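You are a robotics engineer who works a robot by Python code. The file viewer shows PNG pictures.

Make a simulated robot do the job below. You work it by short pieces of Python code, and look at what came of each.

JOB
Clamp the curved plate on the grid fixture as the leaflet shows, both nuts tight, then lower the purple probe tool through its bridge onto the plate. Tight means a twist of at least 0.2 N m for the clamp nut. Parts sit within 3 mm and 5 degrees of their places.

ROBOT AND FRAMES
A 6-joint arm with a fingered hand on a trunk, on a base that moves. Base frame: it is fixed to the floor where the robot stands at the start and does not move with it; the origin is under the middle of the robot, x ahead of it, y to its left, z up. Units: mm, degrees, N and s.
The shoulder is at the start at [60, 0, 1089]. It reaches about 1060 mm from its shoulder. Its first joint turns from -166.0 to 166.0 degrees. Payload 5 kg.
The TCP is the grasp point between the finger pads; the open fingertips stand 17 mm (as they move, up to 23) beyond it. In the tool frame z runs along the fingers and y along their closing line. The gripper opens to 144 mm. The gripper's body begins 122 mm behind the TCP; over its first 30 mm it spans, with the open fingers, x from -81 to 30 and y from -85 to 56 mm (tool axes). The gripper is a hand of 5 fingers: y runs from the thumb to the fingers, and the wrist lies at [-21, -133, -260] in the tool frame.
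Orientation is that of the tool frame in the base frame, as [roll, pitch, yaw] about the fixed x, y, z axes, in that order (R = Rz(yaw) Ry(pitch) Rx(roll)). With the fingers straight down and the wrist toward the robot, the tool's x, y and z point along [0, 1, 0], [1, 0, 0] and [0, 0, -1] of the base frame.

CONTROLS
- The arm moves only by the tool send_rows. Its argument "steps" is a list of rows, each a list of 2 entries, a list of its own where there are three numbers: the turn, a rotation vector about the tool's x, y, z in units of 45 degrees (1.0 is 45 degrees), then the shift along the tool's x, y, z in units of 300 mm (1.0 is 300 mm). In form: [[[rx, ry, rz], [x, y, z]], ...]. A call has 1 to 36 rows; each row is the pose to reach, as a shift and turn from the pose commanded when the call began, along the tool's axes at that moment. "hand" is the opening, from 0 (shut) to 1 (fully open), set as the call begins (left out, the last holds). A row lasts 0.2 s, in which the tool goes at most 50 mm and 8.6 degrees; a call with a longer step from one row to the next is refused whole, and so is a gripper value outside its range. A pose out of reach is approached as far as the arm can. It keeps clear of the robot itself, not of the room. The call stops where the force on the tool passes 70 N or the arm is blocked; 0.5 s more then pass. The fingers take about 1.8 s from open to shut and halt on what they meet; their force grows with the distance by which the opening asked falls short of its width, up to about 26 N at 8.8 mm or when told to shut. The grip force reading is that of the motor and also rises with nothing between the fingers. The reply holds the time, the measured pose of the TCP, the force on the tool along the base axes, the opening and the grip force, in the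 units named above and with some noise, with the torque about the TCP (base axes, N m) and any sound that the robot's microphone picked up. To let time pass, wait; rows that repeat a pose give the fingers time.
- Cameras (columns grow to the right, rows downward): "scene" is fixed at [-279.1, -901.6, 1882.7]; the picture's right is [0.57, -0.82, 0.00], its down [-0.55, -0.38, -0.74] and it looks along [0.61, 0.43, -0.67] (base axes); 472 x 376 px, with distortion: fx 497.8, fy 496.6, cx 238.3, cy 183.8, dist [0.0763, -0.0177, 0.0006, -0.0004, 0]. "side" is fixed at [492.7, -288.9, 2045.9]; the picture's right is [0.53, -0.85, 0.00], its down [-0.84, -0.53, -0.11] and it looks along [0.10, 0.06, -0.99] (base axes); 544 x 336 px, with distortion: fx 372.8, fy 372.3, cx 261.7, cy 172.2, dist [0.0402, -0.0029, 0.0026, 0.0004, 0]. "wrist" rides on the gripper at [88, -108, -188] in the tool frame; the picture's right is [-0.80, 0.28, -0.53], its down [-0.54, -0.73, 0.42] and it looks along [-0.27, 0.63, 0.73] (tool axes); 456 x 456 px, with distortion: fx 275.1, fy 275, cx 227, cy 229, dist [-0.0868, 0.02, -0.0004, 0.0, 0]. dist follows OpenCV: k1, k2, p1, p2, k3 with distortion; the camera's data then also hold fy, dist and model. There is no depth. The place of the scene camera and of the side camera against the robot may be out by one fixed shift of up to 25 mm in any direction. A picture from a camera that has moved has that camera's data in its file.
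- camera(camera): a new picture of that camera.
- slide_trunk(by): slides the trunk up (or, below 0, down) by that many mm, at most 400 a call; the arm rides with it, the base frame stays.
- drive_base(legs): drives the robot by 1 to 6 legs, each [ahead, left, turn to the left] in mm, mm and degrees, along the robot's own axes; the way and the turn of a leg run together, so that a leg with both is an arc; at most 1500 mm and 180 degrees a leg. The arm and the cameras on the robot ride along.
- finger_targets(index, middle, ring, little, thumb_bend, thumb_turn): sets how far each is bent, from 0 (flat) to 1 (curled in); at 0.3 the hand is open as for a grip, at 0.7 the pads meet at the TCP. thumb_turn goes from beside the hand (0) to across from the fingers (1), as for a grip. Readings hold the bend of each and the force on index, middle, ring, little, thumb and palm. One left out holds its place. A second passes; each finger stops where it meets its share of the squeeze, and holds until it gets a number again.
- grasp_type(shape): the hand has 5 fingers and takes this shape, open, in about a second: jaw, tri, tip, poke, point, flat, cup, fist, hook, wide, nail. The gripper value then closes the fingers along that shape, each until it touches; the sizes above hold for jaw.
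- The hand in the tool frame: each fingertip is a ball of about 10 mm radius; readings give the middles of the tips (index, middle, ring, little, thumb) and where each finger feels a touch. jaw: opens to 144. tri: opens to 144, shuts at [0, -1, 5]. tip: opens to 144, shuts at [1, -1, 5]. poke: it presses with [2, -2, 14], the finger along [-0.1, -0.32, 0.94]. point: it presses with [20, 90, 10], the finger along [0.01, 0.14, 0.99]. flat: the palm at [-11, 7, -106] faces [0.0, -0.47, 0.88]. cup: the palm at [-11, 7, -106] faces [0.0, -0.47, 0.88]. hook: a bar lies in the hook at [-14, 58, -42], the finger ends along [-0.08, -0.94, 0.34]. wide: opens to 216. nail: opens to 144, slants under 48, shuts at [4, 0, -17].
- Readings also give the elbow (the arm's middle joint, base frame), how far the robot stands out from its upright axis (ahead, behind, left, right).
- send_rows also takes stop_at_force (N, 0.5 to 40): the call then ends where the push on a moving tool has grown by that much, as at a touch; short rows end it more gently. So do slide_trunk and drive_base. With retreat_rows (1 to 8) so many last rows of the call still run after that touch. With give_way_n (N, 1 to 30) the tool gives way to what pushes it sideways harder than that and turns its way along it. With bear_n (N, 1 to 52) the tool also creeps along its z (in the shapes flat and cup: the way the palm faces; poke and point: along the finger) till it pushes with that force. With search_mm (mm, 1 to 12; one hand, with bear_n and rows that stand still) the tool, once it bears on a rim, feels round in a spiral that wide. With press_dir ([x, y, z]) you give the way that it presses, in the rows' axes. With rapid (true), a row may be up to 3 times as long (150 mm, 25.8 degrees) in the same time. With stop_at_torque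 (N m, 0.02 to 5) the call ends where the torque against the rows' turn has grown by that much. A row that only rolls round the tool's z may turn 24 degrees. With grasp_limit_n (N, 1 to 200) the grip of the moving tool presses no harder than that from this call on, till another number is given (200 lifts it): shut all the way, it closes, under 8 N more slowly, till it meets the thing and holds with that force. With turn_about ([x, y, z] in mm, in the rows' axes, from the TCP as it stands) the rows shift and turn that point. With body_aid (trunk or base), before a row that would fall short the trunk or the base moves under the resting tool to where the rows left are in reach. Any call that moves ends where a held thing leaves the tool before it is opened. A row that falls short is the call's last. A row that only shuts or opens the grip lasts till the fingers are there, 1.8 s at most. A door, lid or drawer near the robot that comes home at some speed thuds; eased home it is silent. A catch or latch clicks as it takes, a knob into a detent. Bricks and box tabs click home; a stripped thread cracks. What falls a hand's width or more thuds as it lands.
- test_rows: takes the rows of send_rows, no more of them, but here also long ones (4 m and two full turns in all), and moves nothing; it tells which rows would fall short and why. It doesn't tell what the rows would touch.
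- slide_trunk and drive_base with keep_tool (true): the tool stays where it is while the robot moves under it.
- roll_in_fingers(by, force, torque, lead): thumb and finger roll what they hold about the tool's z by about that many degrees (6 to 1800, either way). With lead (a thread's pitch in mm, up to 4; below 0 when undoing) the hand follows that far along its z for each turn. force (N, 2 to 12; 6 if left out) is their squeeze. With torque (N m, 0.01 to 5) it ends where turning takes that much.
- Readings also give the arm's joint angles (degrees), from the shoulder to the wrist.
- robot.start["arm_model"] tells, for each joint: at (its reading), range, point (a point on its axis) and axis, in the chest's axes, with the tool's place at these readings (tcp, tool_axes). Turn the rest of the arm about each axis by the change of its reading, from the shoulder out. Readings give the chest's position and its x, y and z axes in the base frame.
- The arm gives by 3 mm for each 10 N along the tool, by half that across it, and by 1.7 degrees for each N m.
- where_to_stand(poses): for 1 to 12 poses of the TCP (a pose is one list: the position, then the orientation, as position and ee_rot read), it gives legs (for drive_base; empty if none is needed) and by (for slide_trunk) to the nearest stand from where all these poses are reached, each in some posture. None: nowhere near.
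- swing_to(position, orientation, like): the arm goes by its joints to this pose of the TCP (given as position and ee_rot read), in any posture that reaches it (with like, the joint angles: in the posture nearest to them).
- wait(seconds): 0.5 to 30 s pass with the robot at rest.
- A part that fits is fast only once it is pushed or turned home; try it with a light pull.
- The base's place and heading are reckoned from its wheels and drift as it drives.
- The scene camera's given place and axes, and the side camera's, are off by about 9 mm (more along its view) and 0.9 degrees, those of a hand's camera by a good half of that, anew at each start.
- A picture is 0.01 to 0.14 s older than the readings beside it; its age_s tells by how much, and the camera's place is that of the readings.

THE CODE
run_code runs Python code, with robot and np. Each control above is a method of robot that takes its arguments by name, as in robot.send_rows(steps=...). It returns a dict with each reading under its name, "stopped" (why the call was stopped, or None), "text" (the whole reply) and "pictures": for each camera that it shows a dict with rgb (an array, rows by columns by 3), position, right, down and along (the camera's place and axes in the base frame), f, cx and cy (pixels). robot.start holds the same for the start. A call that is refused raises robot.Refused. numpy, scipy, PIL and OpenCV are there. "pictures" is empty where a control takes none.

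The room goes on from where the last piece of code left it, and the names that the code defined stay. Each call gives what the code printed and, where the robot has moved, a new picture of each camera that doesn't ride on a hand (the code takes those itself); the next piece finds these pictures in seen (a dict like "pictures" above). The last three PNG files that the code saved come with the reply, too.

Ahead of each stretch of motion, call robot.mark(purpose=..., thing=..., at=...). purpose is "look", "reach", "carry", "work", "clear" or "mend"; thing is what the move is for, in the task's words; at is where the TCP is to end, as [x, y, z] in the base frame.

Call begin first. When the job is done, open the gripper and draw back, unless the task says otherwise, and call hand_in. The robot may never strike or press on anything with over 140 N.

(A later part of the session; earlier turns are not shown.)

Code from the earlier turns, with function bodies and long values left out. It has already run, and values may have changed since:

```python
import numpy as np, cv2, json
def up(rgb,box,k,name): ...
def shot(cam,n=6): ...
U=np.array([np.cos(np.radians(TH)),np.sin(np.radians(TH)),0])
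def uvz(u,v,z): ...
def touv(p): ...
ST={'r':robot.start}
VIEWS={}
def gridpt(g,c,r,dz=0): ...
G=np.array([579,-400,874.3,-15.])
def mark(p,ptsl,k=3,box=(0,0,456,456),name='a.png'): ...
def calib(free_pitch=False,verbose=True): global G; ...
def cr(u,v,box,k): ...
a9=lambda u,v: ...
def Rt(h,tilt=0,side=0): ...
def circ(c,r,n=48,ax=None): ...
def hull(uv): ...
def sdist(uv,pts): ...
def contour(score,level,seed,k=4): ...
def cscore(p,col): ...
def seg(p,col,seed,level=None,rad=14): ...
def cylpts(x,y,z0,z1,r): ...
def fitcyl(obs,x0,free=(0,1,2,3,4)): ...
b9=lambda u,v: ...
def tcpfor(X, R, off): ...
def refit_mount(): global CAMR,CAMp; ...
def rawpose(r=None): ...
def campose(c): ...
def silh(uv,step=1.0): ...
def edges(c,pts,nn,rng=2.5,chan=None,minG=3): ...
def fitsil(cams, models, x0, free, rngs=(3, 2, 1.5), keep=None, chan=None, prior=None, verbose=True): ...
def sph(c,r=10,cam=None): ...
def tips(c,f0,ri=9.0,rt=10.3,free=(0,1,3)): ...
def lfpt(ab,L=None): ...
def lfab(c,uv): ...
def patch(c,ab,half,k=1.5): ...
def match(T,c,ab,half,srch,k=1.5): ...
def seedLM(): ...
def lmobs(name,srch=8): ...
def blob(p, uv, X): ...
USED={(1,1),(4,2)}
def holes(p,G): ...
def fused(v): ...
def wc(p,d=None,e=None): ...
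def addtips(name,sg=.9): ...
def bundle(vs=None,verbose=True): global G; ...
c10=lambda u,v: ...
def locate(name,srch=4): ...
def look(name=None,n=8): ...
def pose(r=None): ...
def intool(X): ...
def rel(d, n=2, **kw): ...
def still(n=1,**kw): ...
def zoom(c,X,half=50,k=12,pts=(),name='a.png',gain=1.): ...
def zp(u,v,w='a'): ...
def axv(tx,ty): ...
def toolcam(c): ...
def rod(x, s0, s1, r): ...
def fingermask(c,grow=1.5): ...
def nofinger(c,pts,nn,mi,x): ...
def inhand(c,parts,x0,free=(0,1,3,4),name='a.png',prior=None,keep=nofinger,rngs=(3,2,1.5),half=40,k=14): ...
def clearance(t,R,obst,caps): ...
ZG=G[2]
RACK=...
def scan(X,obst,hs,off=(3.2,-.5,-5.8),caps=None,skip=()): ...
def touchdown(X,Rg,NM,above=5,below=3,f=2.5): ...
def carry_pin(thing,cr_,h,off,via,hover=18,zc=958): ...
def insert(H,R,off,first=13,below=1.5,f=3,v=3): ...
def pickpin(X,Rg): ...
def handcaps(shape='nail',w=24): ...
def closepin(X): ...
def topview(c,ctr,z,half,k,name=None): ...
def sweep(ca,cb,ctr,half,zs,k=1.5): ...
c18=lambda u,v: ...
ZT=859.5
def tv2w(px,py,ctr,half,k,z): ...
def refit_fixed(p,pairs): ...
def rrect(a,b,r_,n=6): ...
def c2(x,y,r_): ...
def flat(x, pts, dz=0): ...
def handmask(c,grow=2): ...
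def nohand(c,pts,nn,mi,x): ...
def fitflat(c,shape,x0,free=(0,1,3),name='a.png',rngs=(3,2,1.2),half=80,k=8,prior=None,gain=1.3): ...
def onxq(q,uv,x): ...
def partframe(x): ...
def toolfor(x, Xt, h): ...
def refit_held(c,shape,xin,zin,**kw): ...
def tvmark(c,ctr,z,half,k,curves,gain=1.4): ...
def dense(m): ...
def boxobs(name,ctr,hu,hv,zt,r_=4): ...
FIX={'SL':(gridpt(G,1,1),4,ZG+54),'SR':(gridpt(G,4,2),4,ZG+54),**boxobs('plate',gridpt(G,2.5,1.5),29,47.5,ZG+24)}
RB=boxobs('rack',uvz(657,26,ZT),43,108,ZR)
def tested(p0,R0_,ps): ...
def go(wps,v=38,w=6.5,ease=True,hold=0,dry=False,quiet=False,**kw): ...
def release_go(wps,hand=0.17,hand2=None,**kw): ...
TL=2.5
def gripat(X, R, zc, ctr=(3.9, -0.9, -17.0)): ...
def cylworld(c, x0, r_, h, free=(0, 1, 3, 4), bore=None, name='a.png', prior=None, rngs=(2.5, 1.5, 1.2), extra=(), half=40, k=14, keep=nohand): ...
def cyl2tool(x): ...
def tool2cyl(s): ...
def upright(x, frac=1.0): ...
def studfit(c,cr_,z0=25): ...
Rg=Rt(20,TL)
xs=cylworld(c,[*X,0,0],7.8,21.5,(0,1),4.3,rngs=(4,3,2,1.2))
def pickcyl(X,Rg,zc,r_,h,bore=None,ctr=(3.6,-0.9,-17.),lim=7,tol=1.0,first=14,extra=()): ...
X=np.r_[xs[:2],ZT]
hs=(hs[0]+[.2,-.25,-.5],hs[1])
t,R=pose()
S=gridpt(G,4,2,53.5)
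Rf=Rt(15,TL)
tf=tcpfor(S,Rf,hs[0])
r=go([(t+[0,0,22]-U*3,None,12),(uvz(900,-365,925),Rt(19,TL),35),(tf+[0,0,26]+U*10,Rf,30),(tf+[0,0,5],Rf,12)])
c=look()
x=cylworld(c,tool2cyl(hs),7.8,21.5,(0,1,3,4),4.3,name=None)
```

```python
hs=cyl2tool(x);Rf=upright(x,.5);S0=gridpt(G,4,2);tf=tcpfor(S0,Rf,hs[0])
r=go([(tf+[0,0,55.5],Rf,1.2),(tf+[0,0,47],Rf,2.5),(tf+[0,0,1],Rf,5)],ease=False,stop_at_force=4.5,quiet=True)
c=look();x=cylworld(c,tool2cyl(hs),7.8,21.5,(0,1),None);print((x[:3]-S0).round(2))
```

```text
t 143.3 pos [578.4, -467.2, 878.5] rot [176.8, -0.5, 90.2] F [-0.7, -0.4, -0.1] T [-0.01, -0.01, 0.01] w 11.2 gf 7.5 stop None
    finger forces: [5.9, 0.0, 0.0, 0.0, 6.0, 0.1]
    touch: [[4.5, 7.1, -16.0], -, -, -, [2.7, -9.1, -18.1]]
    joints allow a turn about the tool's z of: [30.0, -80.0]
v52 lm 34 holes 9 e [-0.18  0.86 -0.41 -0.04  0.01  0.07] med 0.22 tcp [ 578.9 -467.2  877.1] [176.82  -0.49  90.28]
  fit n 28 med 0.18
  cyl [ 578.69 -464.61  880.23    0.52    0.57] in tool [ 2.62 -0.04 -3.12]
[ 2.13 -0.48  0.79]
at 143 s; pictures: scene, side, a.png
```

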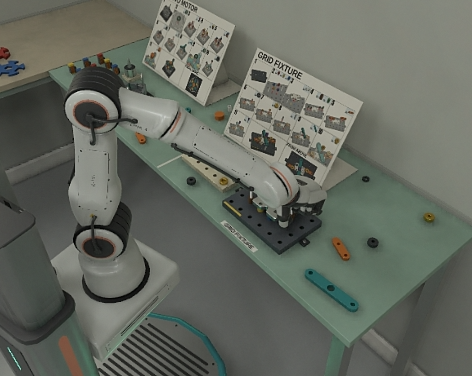

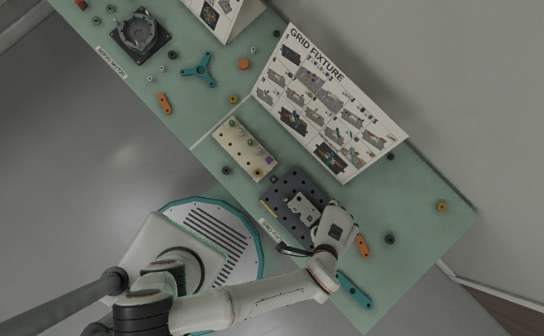

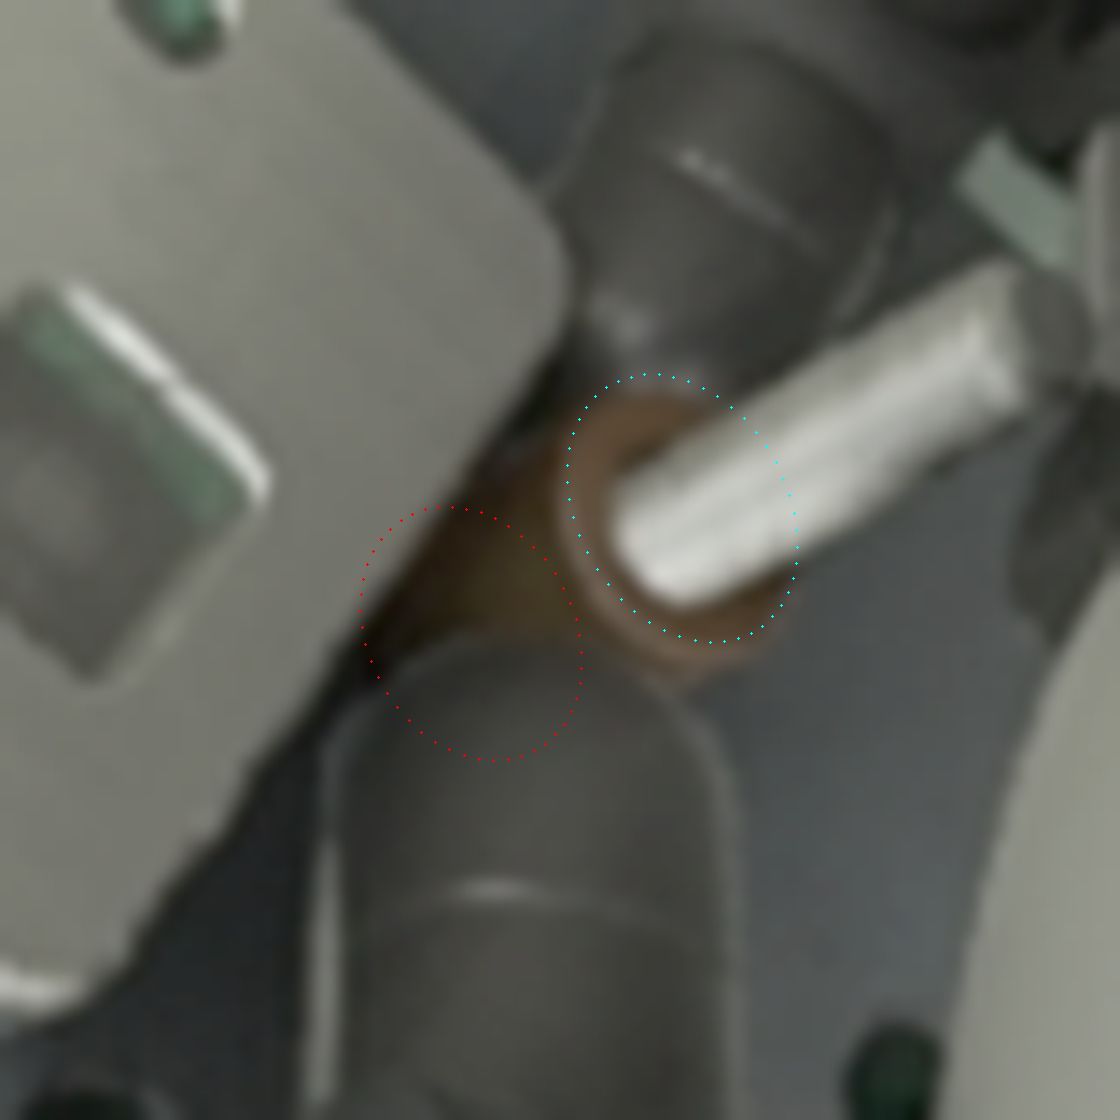

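```python
import inspect, types
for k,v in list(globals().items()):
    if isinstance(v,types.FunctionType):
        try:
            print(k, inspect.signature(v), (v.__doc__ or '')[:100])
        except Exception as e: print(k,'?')
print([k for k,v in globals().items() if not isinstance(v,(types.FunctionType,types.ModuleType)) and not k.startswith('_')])
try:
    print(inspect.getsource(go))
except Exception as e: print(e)
print(pose())
print(ST.keys())
```

```text
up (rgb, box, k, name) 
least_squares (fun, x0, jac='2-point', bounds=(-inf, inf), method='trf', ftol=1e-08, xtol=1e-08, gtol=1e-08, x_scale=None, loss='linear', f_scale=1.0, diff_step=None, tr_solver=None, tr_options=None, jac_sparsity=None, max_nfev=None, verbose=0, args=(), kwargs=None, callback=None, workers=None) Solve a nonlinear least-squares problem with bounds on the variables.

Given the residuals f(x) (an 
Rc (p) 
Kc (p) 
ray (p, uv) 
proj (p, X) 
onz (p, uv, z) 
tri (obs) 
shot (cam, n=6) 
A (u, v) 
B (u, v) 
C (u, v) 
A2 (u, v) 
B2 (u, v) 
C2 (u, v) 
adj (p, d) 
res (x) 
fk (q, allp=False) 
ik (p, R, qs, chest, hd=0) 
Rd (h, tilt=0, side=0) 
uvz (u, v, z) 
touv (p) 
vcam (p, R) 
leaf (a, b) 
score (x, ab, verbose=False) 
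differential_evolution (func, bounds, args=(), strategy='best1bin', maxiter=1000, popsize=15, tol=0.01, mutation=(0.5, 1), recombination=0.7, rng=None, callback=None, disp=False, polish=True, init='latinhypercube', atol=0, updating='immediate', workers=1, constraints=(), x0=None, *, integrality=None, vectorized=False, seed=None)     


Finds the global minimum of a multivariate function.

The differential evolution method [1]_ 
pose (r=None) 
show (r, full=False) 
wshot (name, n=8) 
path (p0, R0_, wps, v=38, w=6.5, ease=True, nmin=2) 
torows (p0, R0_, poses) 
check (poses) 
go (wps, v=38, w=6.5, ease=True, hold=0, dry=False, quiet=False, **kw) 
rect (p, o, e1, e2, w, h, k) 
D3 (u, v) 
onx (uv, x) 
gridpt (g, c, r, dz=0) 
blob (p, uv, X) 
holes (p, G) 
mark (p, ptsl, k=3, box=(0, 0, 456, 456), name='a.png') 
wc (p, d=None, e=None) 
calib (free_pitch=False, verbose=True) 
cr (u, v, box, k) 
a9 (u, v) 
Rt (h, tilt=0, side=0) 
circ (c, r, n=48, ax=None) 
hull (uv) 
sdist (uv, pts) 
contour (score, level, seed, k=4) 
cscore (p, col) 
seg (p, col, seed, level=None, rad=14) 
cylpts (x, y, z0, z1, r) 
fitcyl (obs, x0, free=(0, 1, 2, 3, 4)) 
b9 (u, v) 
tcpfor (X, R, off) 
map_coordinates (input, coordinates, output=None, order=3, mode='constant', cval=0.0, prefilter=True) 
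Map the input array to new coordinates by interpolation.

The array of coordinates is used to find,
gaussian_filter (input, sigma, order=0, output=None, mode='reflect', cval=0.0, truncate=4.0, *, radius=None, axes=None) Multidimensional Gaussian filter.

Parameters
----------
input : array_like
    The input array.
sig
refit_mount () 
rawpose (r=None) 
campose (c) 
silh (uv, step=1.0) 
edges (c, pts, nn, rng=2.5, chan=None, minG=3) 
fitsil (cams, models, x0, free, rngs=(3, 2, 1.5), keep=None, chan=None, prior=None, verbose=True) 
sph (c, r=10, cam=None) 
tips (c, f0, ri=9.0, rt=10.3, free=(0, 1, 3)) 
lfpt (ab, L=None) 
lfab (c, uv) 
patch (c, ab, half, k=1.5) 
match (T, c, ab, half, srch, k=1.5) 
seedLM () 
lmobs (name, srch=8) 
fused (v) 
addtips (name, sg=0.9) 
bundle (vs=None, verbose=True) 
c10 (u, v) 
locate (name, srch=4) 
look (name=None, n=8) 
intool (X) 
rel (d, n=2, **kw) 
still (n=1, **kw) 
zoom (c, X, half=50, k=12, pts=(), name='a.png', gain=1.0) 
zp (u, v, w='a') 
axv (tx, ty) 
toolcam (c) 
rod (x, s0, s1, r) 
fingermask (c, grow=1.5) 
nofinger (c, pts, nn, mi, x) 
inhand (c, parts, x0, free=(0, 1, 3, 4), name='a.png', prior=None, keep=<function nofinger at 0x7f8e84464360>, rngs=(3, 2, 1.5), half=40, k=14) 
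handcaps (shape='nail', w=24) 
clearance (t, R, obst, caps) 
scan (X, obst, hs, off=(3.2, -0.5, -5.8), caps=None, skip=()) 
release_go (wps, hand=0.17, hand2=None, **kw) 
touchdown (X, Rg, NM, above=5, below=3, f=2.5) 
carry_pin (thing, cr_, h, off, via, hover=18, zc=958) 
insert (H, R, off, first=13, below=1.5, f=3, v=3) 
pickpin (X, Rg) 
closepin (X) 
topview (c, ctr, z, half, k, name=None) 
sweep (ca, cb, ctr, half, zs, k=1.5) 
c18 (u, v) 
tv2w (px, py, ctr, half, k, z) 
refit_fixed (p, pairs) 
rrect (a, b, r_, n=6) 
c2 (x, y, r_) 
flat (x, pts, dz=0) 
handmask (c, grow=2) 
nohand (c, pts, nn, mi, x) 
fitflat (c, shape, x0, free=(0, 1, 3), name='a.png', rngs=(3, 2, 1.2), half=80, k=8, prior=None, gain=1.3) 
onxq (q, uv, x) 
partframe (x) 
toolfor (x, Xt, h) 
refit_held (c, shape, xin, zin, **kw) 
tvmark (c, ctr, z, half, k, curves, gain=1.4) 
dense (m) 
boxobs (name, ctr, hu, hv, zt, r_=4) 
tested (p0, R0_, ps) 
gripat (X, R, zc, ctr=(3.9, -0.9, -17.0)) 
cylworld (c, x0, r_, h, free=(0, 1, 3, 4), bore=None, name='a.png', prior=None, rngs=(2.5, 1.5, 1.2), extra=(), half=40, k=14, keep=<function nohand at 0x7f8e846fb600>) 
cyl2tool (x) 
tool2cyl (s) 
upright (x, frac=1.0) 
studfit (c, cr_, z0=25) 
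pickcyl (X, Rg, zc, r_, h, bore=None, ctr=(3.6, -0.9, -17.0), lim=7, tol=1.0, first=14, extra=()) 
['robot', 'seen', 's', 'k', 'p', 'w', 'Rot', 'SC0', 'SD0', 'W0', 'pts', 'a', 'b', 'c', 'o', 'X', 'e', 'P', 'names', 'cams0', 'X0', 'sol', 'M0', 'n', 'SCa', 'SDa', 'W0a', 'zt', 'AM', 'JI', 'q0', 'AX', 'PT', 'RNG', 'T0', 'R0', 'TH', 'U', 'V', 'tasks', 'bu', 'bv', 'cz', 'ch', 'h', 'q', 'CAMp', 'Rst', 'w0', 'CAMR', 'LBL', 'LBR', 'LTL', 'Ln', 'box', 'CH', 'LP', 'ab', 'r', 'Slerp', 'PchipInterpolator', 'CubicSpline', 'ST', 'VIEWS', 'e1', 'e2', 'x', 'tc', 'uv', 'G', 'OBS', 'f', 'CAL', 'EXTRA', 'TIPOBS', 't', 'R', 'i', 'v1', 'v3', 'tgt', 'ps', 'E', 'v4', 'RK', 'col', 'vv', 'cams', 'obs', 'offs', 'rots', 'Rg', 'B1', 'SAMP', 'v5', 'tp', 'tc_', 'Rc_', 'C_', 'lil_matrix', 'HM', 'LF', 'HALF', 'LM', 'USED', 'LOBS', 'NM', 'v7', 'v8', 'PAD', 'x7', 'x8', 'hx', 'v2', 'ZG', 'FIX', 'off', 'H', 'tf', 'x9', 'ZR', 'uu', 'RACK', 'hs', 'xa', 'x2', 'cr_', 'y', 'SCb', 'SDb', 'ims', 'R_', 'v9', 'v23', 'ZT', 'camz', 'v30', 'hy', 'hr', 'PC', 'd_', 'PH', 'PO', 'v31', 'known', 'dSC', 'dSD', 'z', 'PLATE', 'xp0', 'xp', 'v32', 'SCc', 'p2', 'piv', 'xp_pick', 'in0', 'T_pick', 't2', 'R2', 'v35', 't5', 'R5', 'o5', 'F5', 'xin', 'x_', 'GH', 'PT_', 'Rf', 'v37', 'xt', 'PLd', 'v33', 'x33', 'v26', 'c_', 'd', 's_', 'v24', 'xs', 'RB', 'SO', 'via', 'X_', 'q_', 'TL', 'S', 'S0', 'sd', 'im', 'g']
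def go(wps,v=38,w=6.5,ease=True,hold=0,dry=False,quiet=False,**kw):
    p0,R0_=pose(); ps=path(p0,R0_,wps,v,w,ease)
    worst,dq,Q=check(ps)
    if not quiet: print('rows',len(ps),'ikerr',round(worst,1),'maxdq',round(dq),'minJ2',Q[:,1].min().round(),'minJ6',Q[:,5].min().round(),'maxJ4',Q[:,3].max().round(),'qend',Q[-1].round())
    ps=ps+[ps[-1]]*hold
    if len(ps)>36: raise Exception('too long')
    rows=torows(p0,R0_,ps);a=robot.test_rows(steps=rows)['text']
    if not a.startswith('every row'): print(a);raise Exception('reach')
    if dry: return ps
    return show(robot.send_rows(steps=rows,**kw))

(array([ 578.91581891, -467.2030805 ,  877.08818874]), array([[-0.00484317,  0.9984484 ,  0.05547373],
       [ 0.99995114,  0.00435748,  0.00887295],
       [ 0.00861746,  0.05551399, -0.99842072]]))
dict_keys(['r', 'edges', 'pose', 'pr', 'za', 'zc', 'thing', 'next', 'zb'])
at 143 s; pictures: none, as the robot has not moved
```

```python
print(FIX);print(RACK);print(RB);print(USED);print(S,S0)
sc=shot('scene');sd=shot('side')
up(sc['rgb'],(0,0,472,376),3,'a.png');up(sd['rgb'],(0,0,544,336),3,'b.png')
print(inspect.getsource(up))
v=VIEWS['v52'];up(v['rgb'],(0,0,456,456),2,'c.png')
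```

```text
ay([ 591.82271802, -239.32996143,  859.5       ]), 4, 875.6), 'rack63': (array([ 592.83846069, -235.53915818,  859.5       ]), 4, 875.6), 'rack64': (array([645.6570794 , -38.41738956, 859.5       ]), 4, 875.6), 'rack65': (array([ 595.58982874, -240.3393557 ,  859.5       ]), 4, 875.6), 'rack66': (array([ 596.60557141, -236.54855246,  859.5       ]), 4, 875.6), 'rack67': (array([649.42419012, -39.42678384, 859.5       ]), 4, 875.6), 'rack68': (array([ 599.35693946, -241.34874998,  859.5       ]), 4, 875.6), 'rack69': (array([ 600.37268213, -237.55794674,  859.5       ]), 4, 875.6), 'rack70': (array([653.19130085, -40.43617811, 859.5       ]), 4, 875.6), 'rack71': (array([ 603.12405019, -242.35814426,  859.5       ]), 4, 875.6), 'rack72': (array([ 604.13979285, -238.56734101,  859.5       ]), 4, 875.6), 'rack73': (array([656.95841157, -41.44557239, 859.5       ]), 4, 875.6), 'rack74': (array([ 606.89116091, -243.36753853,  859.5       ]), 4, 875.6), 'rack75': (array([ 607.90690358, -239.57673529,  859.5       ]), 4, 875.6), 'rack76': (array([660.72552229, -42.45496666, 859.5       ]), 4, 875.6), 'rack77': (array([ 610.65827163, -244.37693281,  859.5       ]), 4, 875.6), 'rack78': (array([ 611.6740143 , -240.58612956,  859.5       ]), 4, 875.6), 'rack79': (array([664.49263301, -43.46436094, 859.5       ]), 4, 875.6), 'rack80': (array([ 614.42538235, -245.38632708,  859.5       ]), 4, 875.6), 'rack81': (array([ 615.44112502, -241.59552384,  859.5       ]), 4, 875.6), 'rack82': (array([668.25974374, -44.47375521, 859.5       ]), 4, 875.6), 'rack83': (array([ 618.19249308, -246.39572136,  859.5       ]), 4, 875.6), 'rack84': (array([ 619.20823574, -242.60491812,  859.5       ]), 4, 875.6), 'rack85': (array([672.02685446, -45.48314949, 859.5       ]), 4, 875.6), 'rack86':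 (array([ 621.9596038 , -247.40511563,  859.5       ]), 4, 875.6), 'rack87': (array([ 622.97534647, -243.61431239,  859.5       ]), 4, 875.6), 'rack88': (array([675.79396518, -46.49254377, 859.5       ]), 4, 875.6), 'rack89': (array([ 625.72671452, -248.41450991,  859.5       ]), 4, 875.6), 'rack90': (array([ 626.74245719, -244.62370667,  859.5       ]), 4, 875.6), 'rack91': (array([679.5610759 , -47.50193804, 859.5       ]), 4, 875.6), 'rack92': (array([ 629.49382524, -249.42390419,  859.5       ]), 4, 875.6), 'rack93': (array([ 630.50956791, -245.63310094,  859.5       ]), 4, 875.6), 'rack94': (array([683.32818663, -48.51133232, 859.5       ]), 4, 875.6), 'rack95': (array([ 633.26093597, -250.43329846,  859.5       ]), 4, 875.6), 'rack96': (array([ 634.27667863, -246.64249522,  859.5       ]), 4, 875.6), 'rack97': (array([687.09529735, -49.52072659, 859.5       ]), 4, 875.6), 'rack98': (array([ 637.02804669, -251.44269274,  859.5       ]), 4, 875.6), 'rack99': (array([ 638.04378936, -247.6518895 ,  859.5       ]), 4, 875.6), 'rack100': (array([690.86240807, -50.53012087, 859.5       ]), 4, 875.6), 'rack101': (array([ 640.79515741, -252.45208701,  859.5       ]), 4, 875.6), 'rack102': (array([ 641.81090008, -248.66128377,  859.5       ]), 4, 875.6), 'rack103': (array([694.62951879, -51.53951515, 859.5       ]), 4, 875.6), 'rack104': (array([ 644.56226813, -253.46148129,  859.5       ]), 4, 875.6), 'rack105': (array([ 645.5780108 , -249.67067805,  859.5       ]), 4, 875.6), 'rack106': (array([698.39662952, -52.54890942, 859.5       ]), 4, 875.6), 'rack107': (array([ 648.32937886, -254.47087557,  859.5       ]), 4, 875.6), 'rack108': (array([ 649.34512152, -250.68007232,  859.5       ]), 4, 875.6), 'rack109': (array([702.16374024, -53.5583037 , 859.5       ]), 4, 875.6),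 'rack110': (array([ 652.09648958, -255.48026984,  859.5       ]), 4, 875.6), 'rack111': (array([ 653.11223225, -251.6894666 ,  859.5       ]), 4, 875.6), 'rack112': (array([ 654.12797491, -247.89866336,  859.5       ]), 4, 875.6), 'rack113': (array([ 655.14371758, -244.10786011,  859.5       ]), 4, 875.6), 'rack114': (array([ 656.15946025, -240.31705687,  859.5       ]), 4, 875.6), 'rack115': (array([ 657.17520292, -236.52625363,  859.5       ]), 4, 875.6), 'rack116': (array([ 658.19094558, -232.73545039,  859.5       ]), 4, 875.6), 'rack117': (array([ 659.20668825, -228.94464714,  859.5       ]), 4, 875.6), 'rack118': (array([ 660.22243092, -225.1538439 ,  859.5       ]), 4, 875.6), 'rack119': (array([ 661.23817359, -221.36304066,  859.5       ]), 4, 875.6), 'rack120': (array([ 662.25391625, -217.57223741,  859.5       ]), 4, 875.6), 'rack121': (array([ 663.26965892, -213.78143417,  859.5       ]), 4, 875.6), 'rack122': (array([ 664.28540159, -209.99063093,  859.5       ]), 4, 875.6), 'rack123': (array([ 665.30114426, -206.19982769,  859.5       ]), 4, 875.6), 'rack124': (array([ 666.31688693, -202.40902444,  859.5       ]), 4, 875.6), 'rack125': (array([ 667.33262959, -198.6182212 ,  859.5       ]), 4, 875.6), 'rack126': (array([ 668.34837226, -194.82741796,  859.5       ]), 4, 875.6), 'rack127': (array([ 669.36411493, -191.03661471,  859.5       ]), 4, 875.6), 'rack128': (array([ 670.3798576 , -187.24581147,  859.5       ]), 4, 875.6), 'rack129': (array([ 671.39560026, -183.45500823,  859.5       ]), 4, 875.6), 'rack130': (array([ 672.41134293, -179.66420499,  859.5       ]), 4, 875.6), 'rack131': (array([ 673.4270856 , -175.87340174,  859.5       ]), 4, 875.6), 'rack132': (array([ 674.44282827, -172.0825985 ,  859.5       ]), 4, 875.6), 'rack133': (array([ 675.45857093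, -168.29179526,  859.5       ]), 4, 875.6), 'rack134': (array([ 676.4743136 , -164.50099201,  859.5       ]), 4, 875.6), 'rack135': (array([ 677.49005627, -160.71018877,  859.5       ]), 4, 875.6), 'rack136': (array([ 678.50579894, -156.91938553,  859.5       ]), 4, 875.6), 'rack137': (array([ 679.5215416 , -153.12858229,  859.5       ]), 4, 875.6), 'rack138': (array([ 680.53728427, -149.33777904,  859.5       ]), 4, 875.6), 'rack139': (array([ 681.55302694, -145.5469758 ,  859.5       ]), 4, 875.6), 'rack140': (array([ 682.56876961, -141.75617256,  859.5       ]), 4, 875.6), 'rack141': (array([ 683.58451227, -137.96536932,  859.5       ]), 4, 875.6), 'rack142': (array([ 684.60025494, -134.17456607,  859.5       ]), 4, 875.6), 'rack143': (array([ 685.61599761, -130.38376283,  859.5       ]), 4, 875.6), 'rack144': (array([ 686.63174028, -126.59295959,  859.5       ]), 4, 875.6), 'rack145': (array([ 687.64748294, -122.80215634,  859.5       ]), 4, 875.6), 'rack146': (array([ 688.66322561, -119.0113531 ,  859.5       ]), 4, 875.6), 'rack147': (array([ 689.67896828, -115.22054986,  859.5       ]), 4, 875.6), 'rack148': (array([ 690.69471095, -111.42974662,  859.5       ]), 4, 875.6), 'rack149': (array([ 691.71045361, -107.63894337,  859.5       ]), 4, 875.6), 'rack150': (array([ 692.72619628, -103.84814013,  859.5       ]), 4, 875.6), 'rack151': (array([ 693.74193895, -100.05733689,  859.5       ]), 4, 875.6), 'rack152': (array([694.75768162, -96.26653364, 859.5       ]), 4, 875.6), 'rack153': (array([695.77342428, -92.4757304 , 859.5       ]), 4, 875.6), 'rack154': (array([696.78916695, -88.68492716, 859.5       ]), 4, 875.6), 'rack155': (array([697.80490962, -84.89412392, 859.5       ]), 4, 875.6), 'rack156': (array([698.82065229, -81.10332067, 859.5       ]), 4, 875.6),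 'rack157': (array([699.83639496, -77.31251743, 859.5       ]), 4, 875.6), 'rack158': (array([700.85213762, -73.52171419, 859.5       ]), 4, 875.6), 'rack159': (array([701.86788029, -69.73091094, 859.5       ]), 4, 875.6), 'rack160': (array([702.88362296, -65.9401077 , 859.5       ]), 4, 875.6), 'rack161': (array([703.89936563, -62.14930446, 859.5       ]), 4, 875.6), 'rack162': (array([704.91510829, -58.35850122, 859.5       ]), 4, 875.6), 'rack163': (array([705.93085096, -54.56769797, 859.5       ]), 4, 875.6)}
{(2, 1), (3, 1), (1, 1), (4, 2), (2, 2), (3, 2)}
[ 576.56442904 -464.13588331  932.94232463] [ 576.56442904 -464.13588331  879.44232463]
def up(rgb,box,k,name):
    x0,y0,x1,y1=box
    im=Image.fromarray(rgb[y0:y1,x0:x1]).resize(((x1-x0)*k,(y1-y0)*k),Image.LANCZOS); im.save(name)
at 143 s; pictures: a.png, b.png, c.png
```

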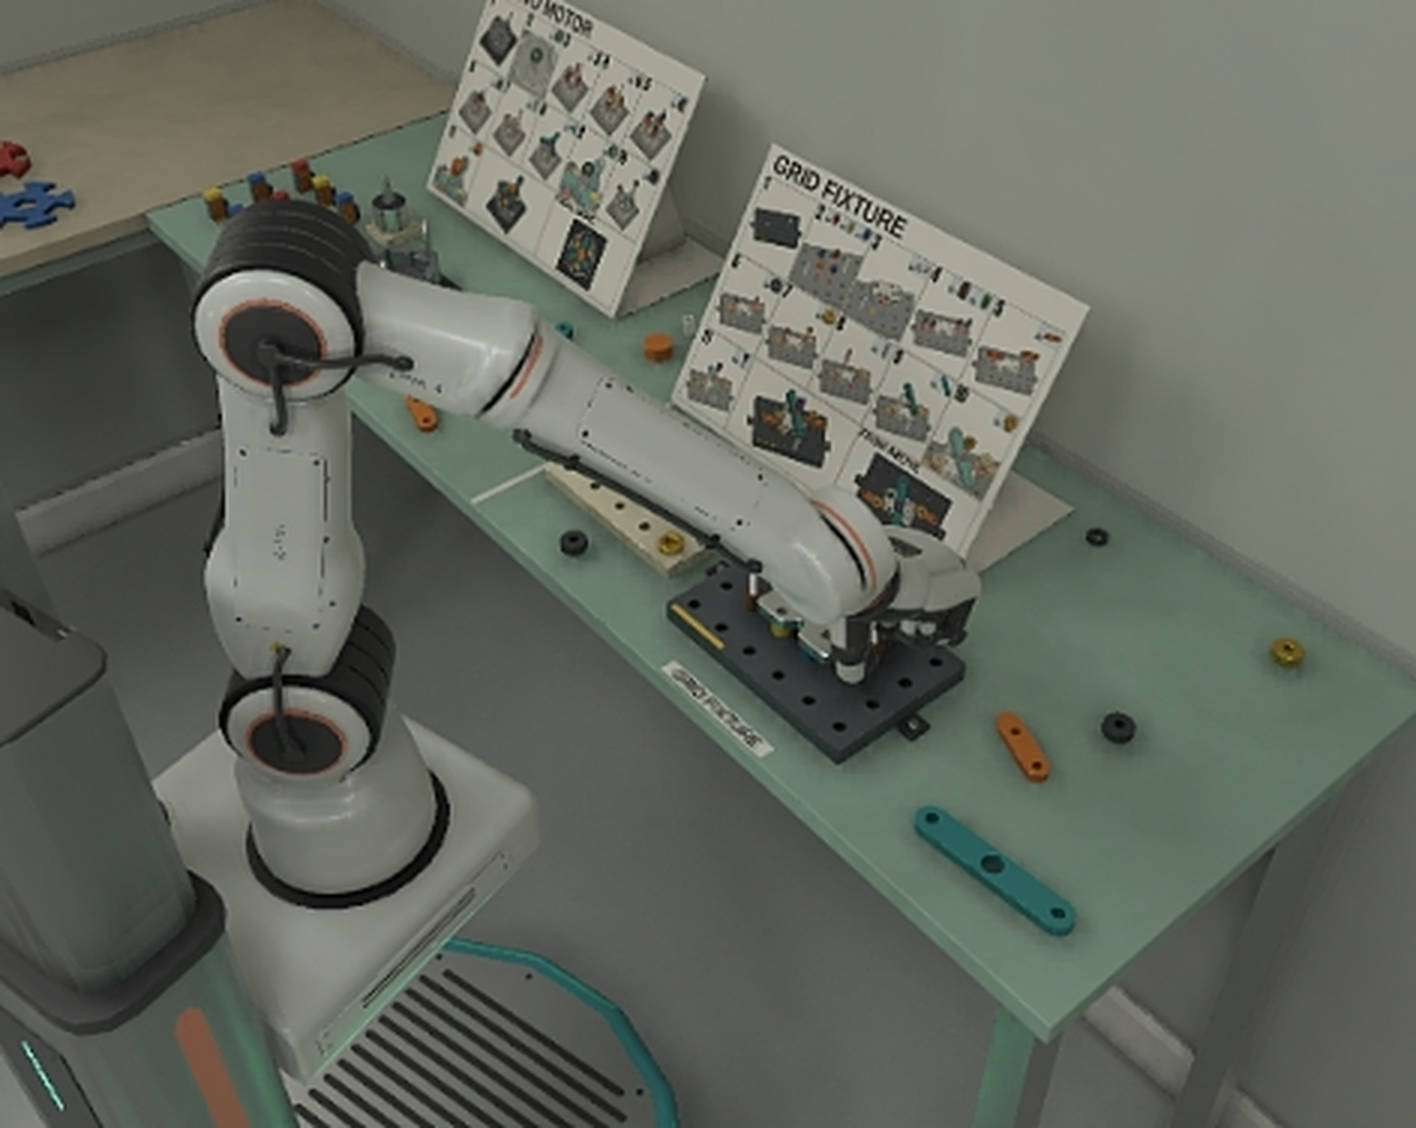

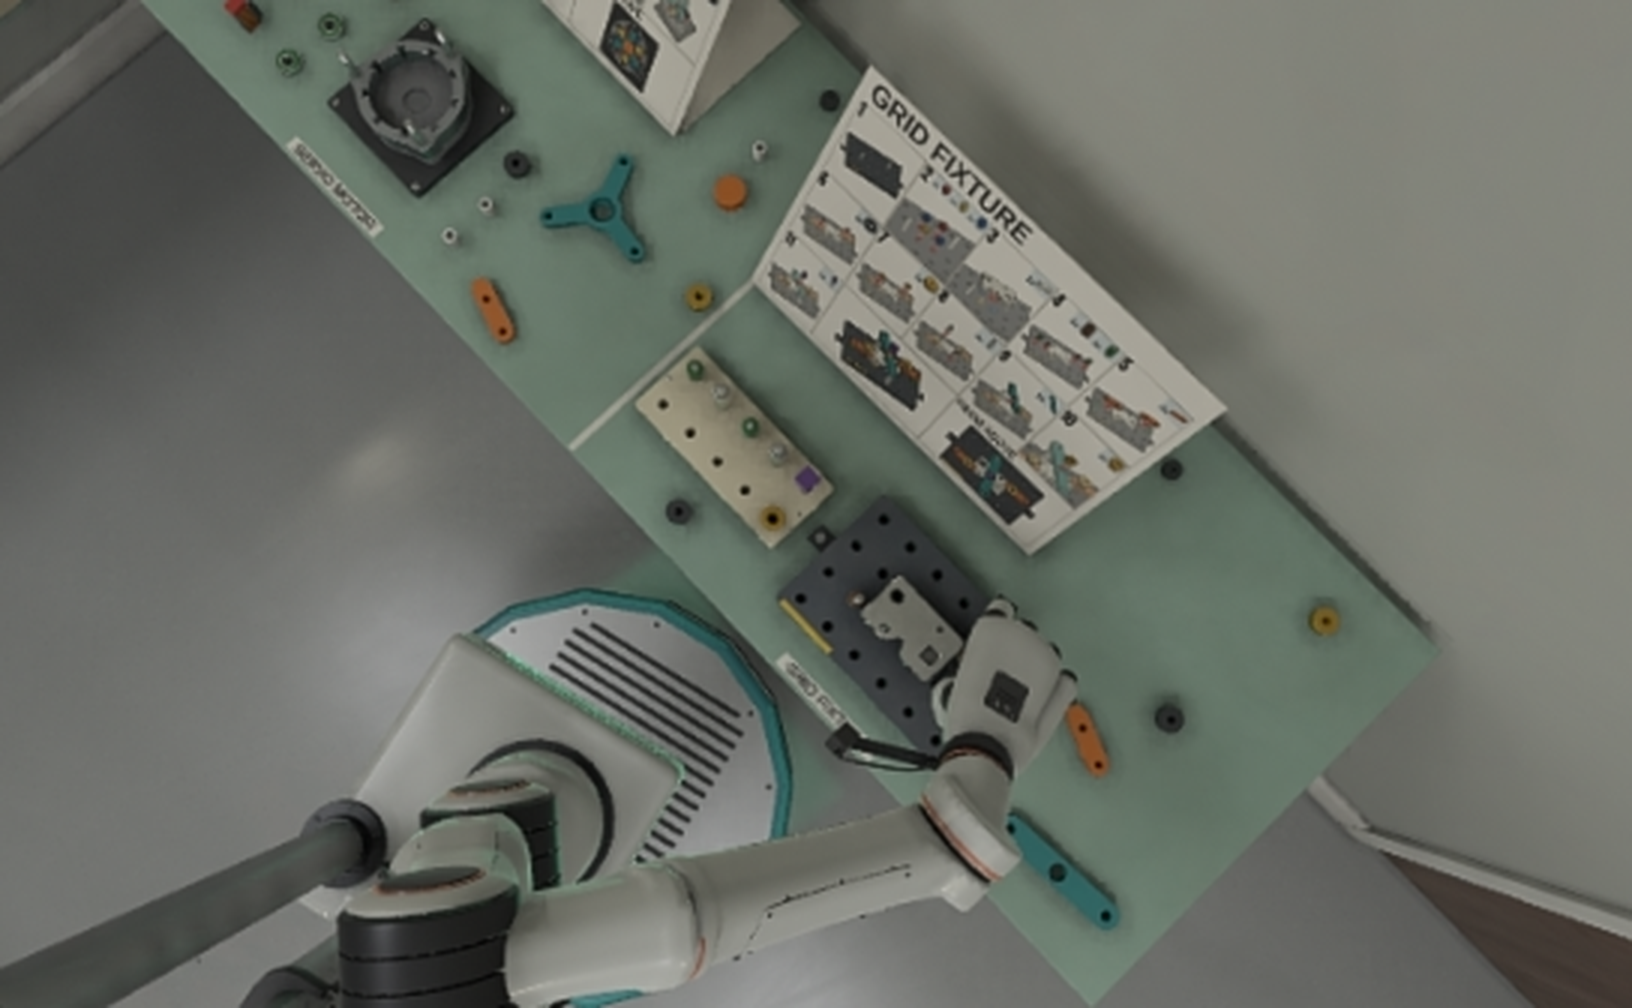

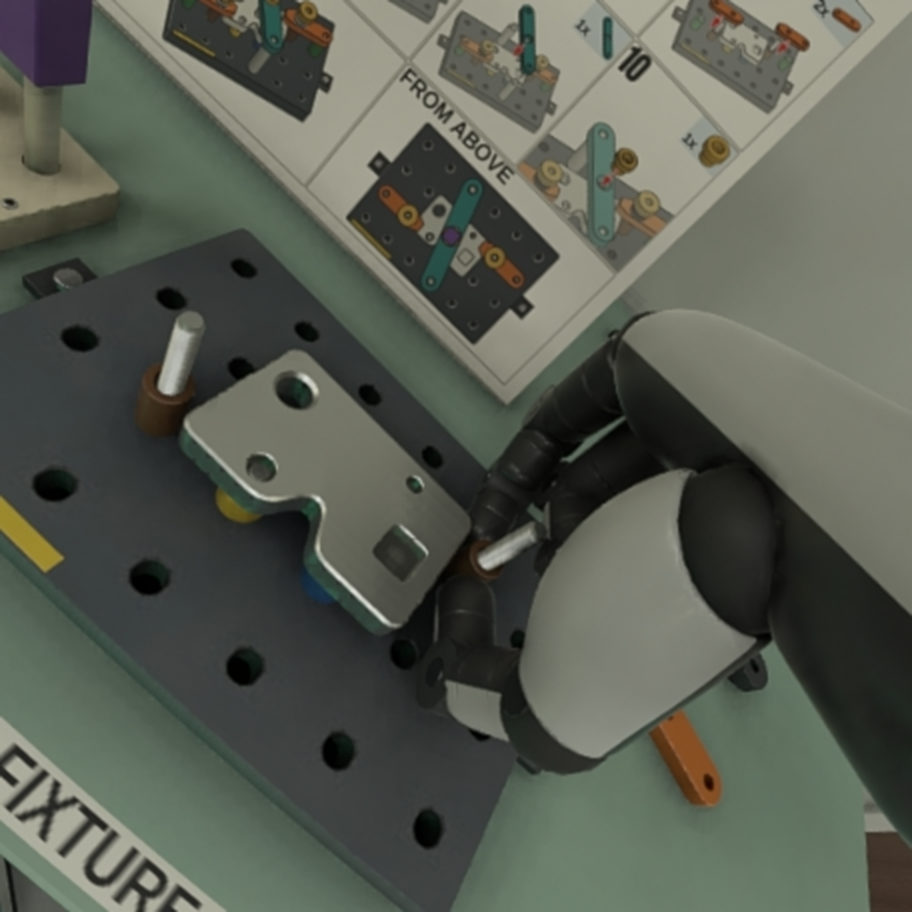

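```python
print(list(FIX.keys())[:20],len(FIX));print([(k,touv(v[0]).round(1),v[1:]) for k,v in RACK.items()])
print(ST['r']['text'])
```

```text
['SL', 'SR', 'plate0', 'plate1', 'plate2', 'plate3', 'plate4', 'plate5', 'plate6', 'plate7', 'plate8', 'plate9', 'plate10', 'plate11', 'plate12', 'plate13', 'plate14', 'plate15', 'plate16', 'plate17'] 85
[('bush', array([632.1, -58.5, 875.6]), (np.float64(12.918337579307142), np.float64(883.5251126686802))), ('green1', array([679.6, 110. , 875.6]), (8.7, 900.6)), ('post1', array([679.6,  68. , 875.6]), (9, 937.6)), ('green2', array([679.6,  26. , 875.6]), (8.7, 900.6)), ('post2', array([679.6, -16. , 875.6]), (9, 937.6)), ('probe', array([679.6, -58. , 875.6]), (13, 949.6)), ('blk1', array([566.3,  14.7, 859.5]), (15.5, 874.5)), ('green1_t', array([679.6, 110. , 875.6]), (3.5, 907.6)), ('green2_t', array([679.6,  26. , 875.6]), (3.5, 907.6))]
time_s: 143.3
position: [578.4, -467.2, 878.5]
ee_rot: [176.8, -0.5, 90.2]
contact_force: [-0.7, -0.4, -0.1]
ft_torque: [-0.01, -0.01, 0.01]
gripper_width: 11.2
gripper_force: 7.5
shape: nail
bend: [0.74, 1.0, 1.0, 1.0, 0.51, 1.0]
finger forces: [5.9, 0.0, 0.0, 0.0, 6.0, 0.1]
fingertips: [[3.6, 14.2, -15.4], [-11.9, -3.6, -82.9], [-36.0, -6.4, -92.2], [-52.6, -8.2, -100.3], [3.1, -18.0, -19.2]]
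touch: [[4.5, 7.1, -16.0], -, -, -, [2.7, -9.1, -18.1]]
joint angles: [53.4, 2.1, 0.0, 126.3, 43.2, 46.1, -105.9]
elbow: [226.9, -212.1, 1356.1]
joints allow a turn about the tool's z of: [30.0, -80.0]
trunk travel left (down, up): [-411.0, 179.0]
robot x, y, heading: [135.9, -174.4, 0.0]
stands out: [518.0, 319.0, 319.0, 385.0]
chest position: [133.9, -172.9, 1000.7]
chest axes: [[1.0, -0.0003, -0.0004], [0.0003, 1.0, 0.0004], [0.0004, -0.0004, 1.0]]
at 143 s; pictures: none, as the robot has not moved
```

```python
print(FIX['SL'],FIX['SR'])
OB={**RACK,**RB}
for nm in ('green2','green1'):
    X=RACK[nm][0]
    for zc in (17,20):
        print(nm,zc);scan(X+[0,0,zc],OB,[-20,0,10,20,30,40,50,60],off=(3.6,-.9,-17),skip=(nm,nm+'_t'),caps=handcaps('nail',28))
for cr_ in ((0,1),(5,2)):
    print(cr_);scan(gridpt(G,*cr_,17),{**FIX,**RACK},[-20,0,10,20,30,40,50,60],off=(3.6,-.9,-17),caps=handcaps('nail',26))
```

```text
(array([ 568.4866874 , -337.90296332,  879.44232463]), 4, np.float64(933.8819006490799)) (array([ 576.56442904, -464.13588331,  879.44232463]), 4, np.float64(933.8819006490799))
green2 17
-20 [('post2', -10.5), ('probe', -6.2)] | 0 [('post2', -10.0), ('probe', 3.5)] | 10 [('post2', -7.3), ('probe', 6.4)] | 20 [('post2', -2.2), ('rack139', 6.7)] | 30 [('post2', 2.9), ('rack140', 6.5)] | 40 [('rack140', 6.5), ('rack141', 6.5)] | 50 [('rack140', 6.5), ('rack141', 6.5)] | 60 [('post2', 1.5), ('post1', 2.3)] | 
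green2 20
-20 [('post2', -10.5), ('probe', -6.2)] | 0 [('post2', -8.9), ('probe', 3.5)] | 10 [('post2', -4.8), ('probe', 7.3)] | 20 [('post2', 0.0), ('rack138', 9.7)] | 30 [('post2', 5.0), ('rack139', 9.5)] | 40 [('rack140', 9.5), ('rack141', 9.5)] | 50 [('post2', 7.4), ('post1', 9.1)] | 60 [('post2', 1.5), ('post1', 2.3)] | 
green1 17
-20 [('post1', -10.5), ('rack156', 6.7)] | 0 [('post1', -10.0), ('rack158', 7.0)] | 10 [('post1', -7.3), ('rack159', 6.9)] | 20 [('post1', -2.2), ('rack160', 6.7)] | 30 [('post1', 2.9), ('rack161', 6.5)] | 40 [('rack161', 6.5), ('rack162', 6.5)] | 50 [('rack109', 6.5), ('rack162', 6.5)] | 60 [('post1', 1.5), ('rack106', 6.5)] | 
green1 20
-20 [('post1', -10.5), ('rack156', 9.7)] | 0 [('post1', -8.9), ('rack158', 9.9)] | 10 [('post1', -4.8), ('rack159', 9.8)] | 20 [('post1', 0.0), ('rack160', 9.7)] | 30 [('post1', 5.0), ('rack161', 9.5)] | 40 [('rack161', 9.5), ('rack162', 9.5)] | 50 [('post1', 7.4), ('rack109', 9.5)] | 60 [('post1', 1.5), ('rack106', 9.5)] | 
(0, 1)
-20 [('SL', -10.5), ('slL', 15.4)] | 0 [('SL', -3.9), ('slL', 20.4)] | 10 [('SL', 1.0), ('slL', 22.2)] | 20 [('SL', 6.0), ('slL', 20.2)] | 30 [('SL', 11.0), ('slL', 16.1)] | 40 [('slL', 12.0), ('SL', 15.6)] | 50 [('slL', 7.2), ('probe', 10.6)] | 60 [('slL', 1.7), ('SL', 5.7)] | 
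(5, 2)
-20 [('plate0', 21.2), ('plate23', 21.6)] | 0 [('SR', 32.1), ('plate0', 38.8)] | 10 [('SR', 29.6), ('plate59', 42.3)] | 20 [('SR', 25.7), ('plate59', 38.2)] | 30 [('SR', 21.7), ('plate59', 32.9)] | 40 [('SR', 17.6), ('plate59', 25.6)] | 50 [('SR', 12.9), ('plate59', 18.2)] | 60 [('SR', 6.8), ('plate59', 10.8)] |
at 143 s; pictures: none, as the robot has not moved
```

```python
t,R=pose();X=RACK['green2'][0];Rg=Rt(42,TL);tf=gripat(X,Rg,17,(3.6,-.9,-17))
ST['thing']='brown sleeve';ST['next']='green heel pin'
wps=[(t+[0,0,14],R,7),(np.r_[t[:2],942],R,25),(uvz(680,-230,972),Rt(22,TL)),(uvz(680,-40,975),Rt(38,TL)),(np.r_[tf[:2],950],Rg,25),(tf+[0,0,27],Rg,16)]
go(wps,dry=True)
r=release_go(wps,hand=0.18)
c=look();print(r['fingertips']);up(c['rgb'],(0,0,456,456),2,'c.png')
x=cylworld(c,[*X,0,0],8.5,25,(0,1),name='a.png');print(x[:3]-X)
```

```text
rows 19 ikerr 0.0 maxdq 5 minJ2 -14.0 minJ6 37.0 maxJ4 131.0 qend [ 10.  -7.   0. 131.  39.  37. -83.]
rows 19 ikerr 0.0 maxdq 5 minJ2 -14.0 minJ6 37.0 maxJ4 131.0 qend [ 10.  -7.   0. 131.  39.  37. -83.]
t 144.8 pos [578.4, -467.2, 878.7] rot [176.8, -0.5, 90.2] F [0.8, 0.7, -0.1] T [0.01, -0.02, -0.01] w 26.0 gf 0.0 stop None
    mean force: [0.08, -0.02, -0.22]
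    finger forces: [0.1, 0.1, 0.0, 0.1, 0.0, 0.1]
    joints allow a turn about the tool's z of: [30.0, -80.0]
t 149.0 pos [665.2, -153.0, 902.0] rot [177.4, 0.0, 116.8] F [-0.5, -0.2, -0.9] T [0.03, -0.03, 0.01] w 26.1 gf 0.0 stop None
    finger forces: [0.1, 0.1, 0.0, 0.0, 0.0, 0.0]
    joints allow a turn about the tool's z of: [10.0, -90.0]
v53 lm 4 holes 0 e [ 0.12  0.37  0.82 -0.   -0.04  0.03] med 0.33 tcp [ 665.4 -153.2  902.7] [177.32   0.06 116.82]
[[3.2, 23.4, -15.6], [-12.1, -5.8, -67.6], [-34.6, -9.3, -79.2], [-51.9, -10.5, -87.2], [3.2, -24.8, -18.2]]
  fit n 89 med 0.09
  cyl [ 663.19 -150.85  875.6     0.      0.  ] in tool [ 3.15 -2.19 27.01]
[ 0.01717268 -0.07348961  0.        ]
at 149 s; pictures: scene, side, c.png, a.png
```

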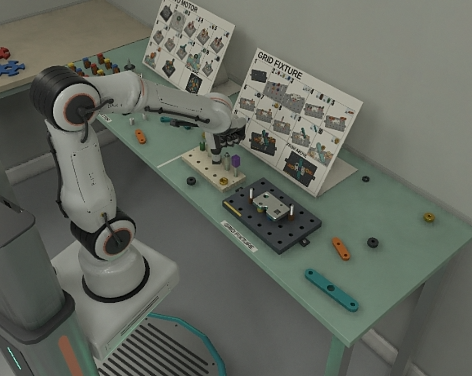

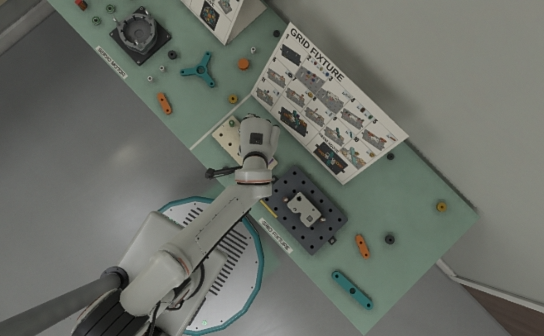

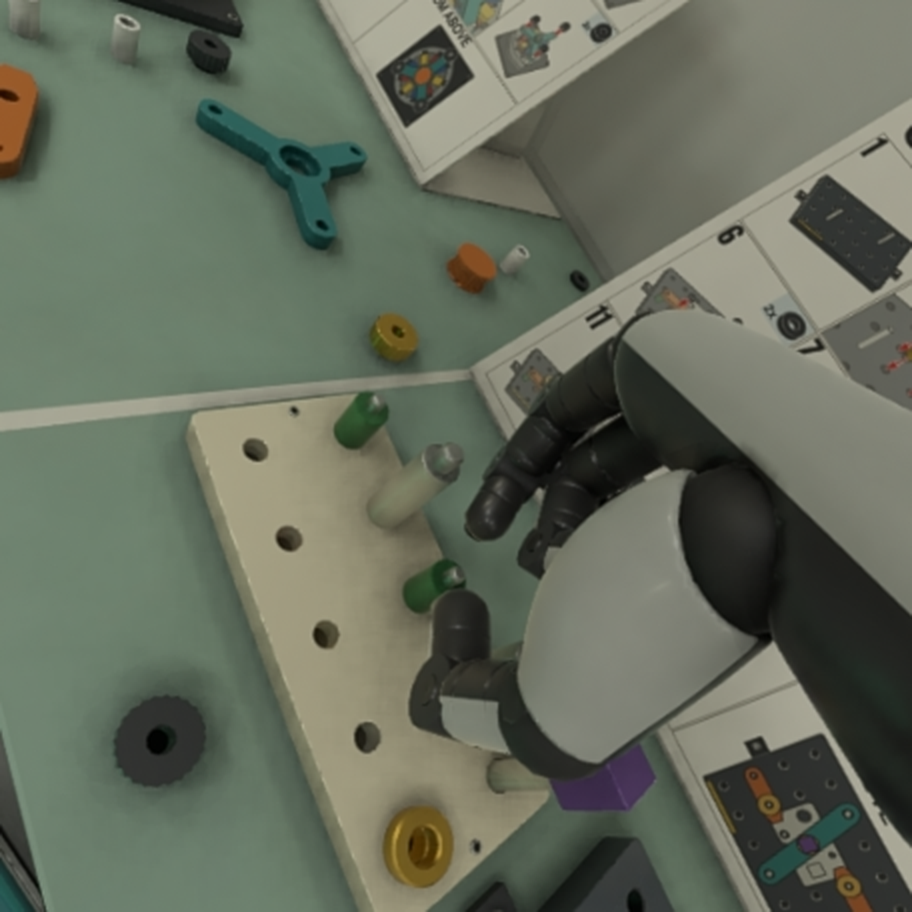

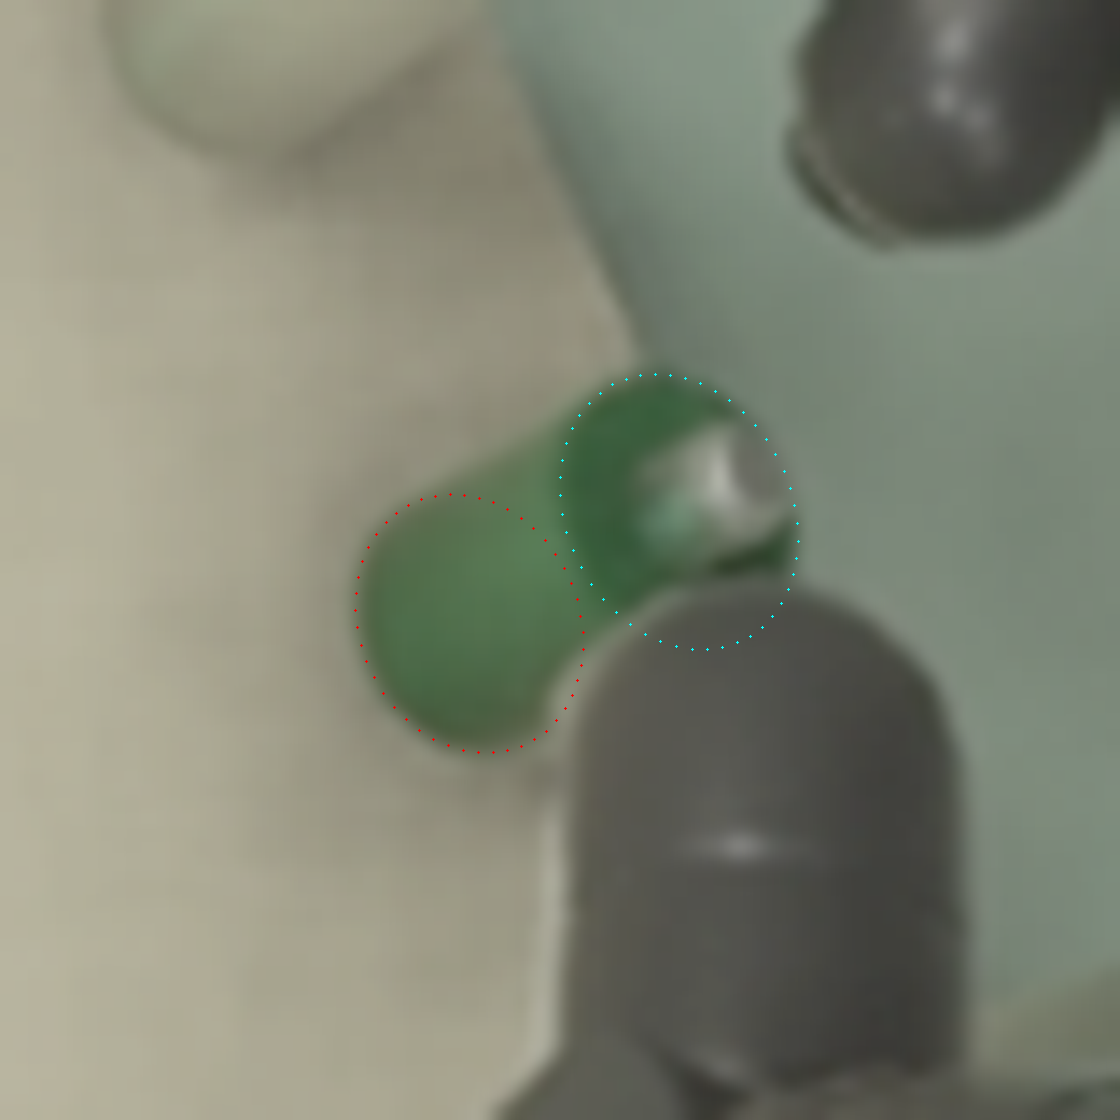

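```python
X=x[:3].copy()
robot.mark(purpose='reach',thing='green heel pin',at=list(map(float,tf)))
x=pickcyl(X,Rg,16.5,8.5,25)
```

```text
t 150.9 pos [666.3, -153.2, 875.8] rot [177.4, 0.1, 117.2] F [0.8, 0.3, -0.4] T [-0.01, 0.0, 0.03] w 26.1 gf 0.1 stop None
    finger forces: [0.0, 0.0, 0.0, 0.0, 0.0, 0.1]
    joints allow a turn about the tool's z of: [10.0, -90.0]
v54 lm 5 holes 0 e [-0.03 -0.07 -0.48 -0.    0.04 -0.01] med 0.06 tcp [ 666.9 -153.   875. ] [177.47   0.05 117.2 ]
  fit n 81 med 0.19
  cyl [ 663.52 -150.96  875.6     0.      0.  ] in tool [ 3.33 -2.1  -0.66]
pinch point [  3.31  -1.37 -17.15]
t 152.2 pos [666.3, -154.1, 874.5] rot [177.4, 0.1, 117.2] F [0.3, 0.2, 0.1] T [-0.01, 0.0, 0.0] w 14.1 gf 6.8 stop None
    mean force: [-0.11, 0.06, 0.33]
    finger forces: [4.5, 0.0, 0.0, 0.0, 4.5, 0.1]
    touch: [[5.3, 8.0, -17.1], -, -, -, [2.9, -10.3, -17.5]]
    joints allow a turn about the tool's z of: [10.0, -90.0]
v55 lm 5 holes 0 e [-0.02  0.21 -0.01 -0.01  0.    0.02] med 0.08 tcp [ 666.7 -153.3  874.2] [177.45   0.09 117.21]
[[4.8, 15.9, -16.5], [-11.8, -6.2, -73.5], [-35.2, -9.9, -84.8], [-51.1, -9.5, -93.7], [2.8, -19.5, -18.8]]
  fit n 62 med 0.13
  cyl [ 663.61 -150.65  875.6    -0.72   -1.1 ] in tool [ 3.75 -1.51 -1.43]
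at 152 s; pictures: scene, side, b.png, a.png
```

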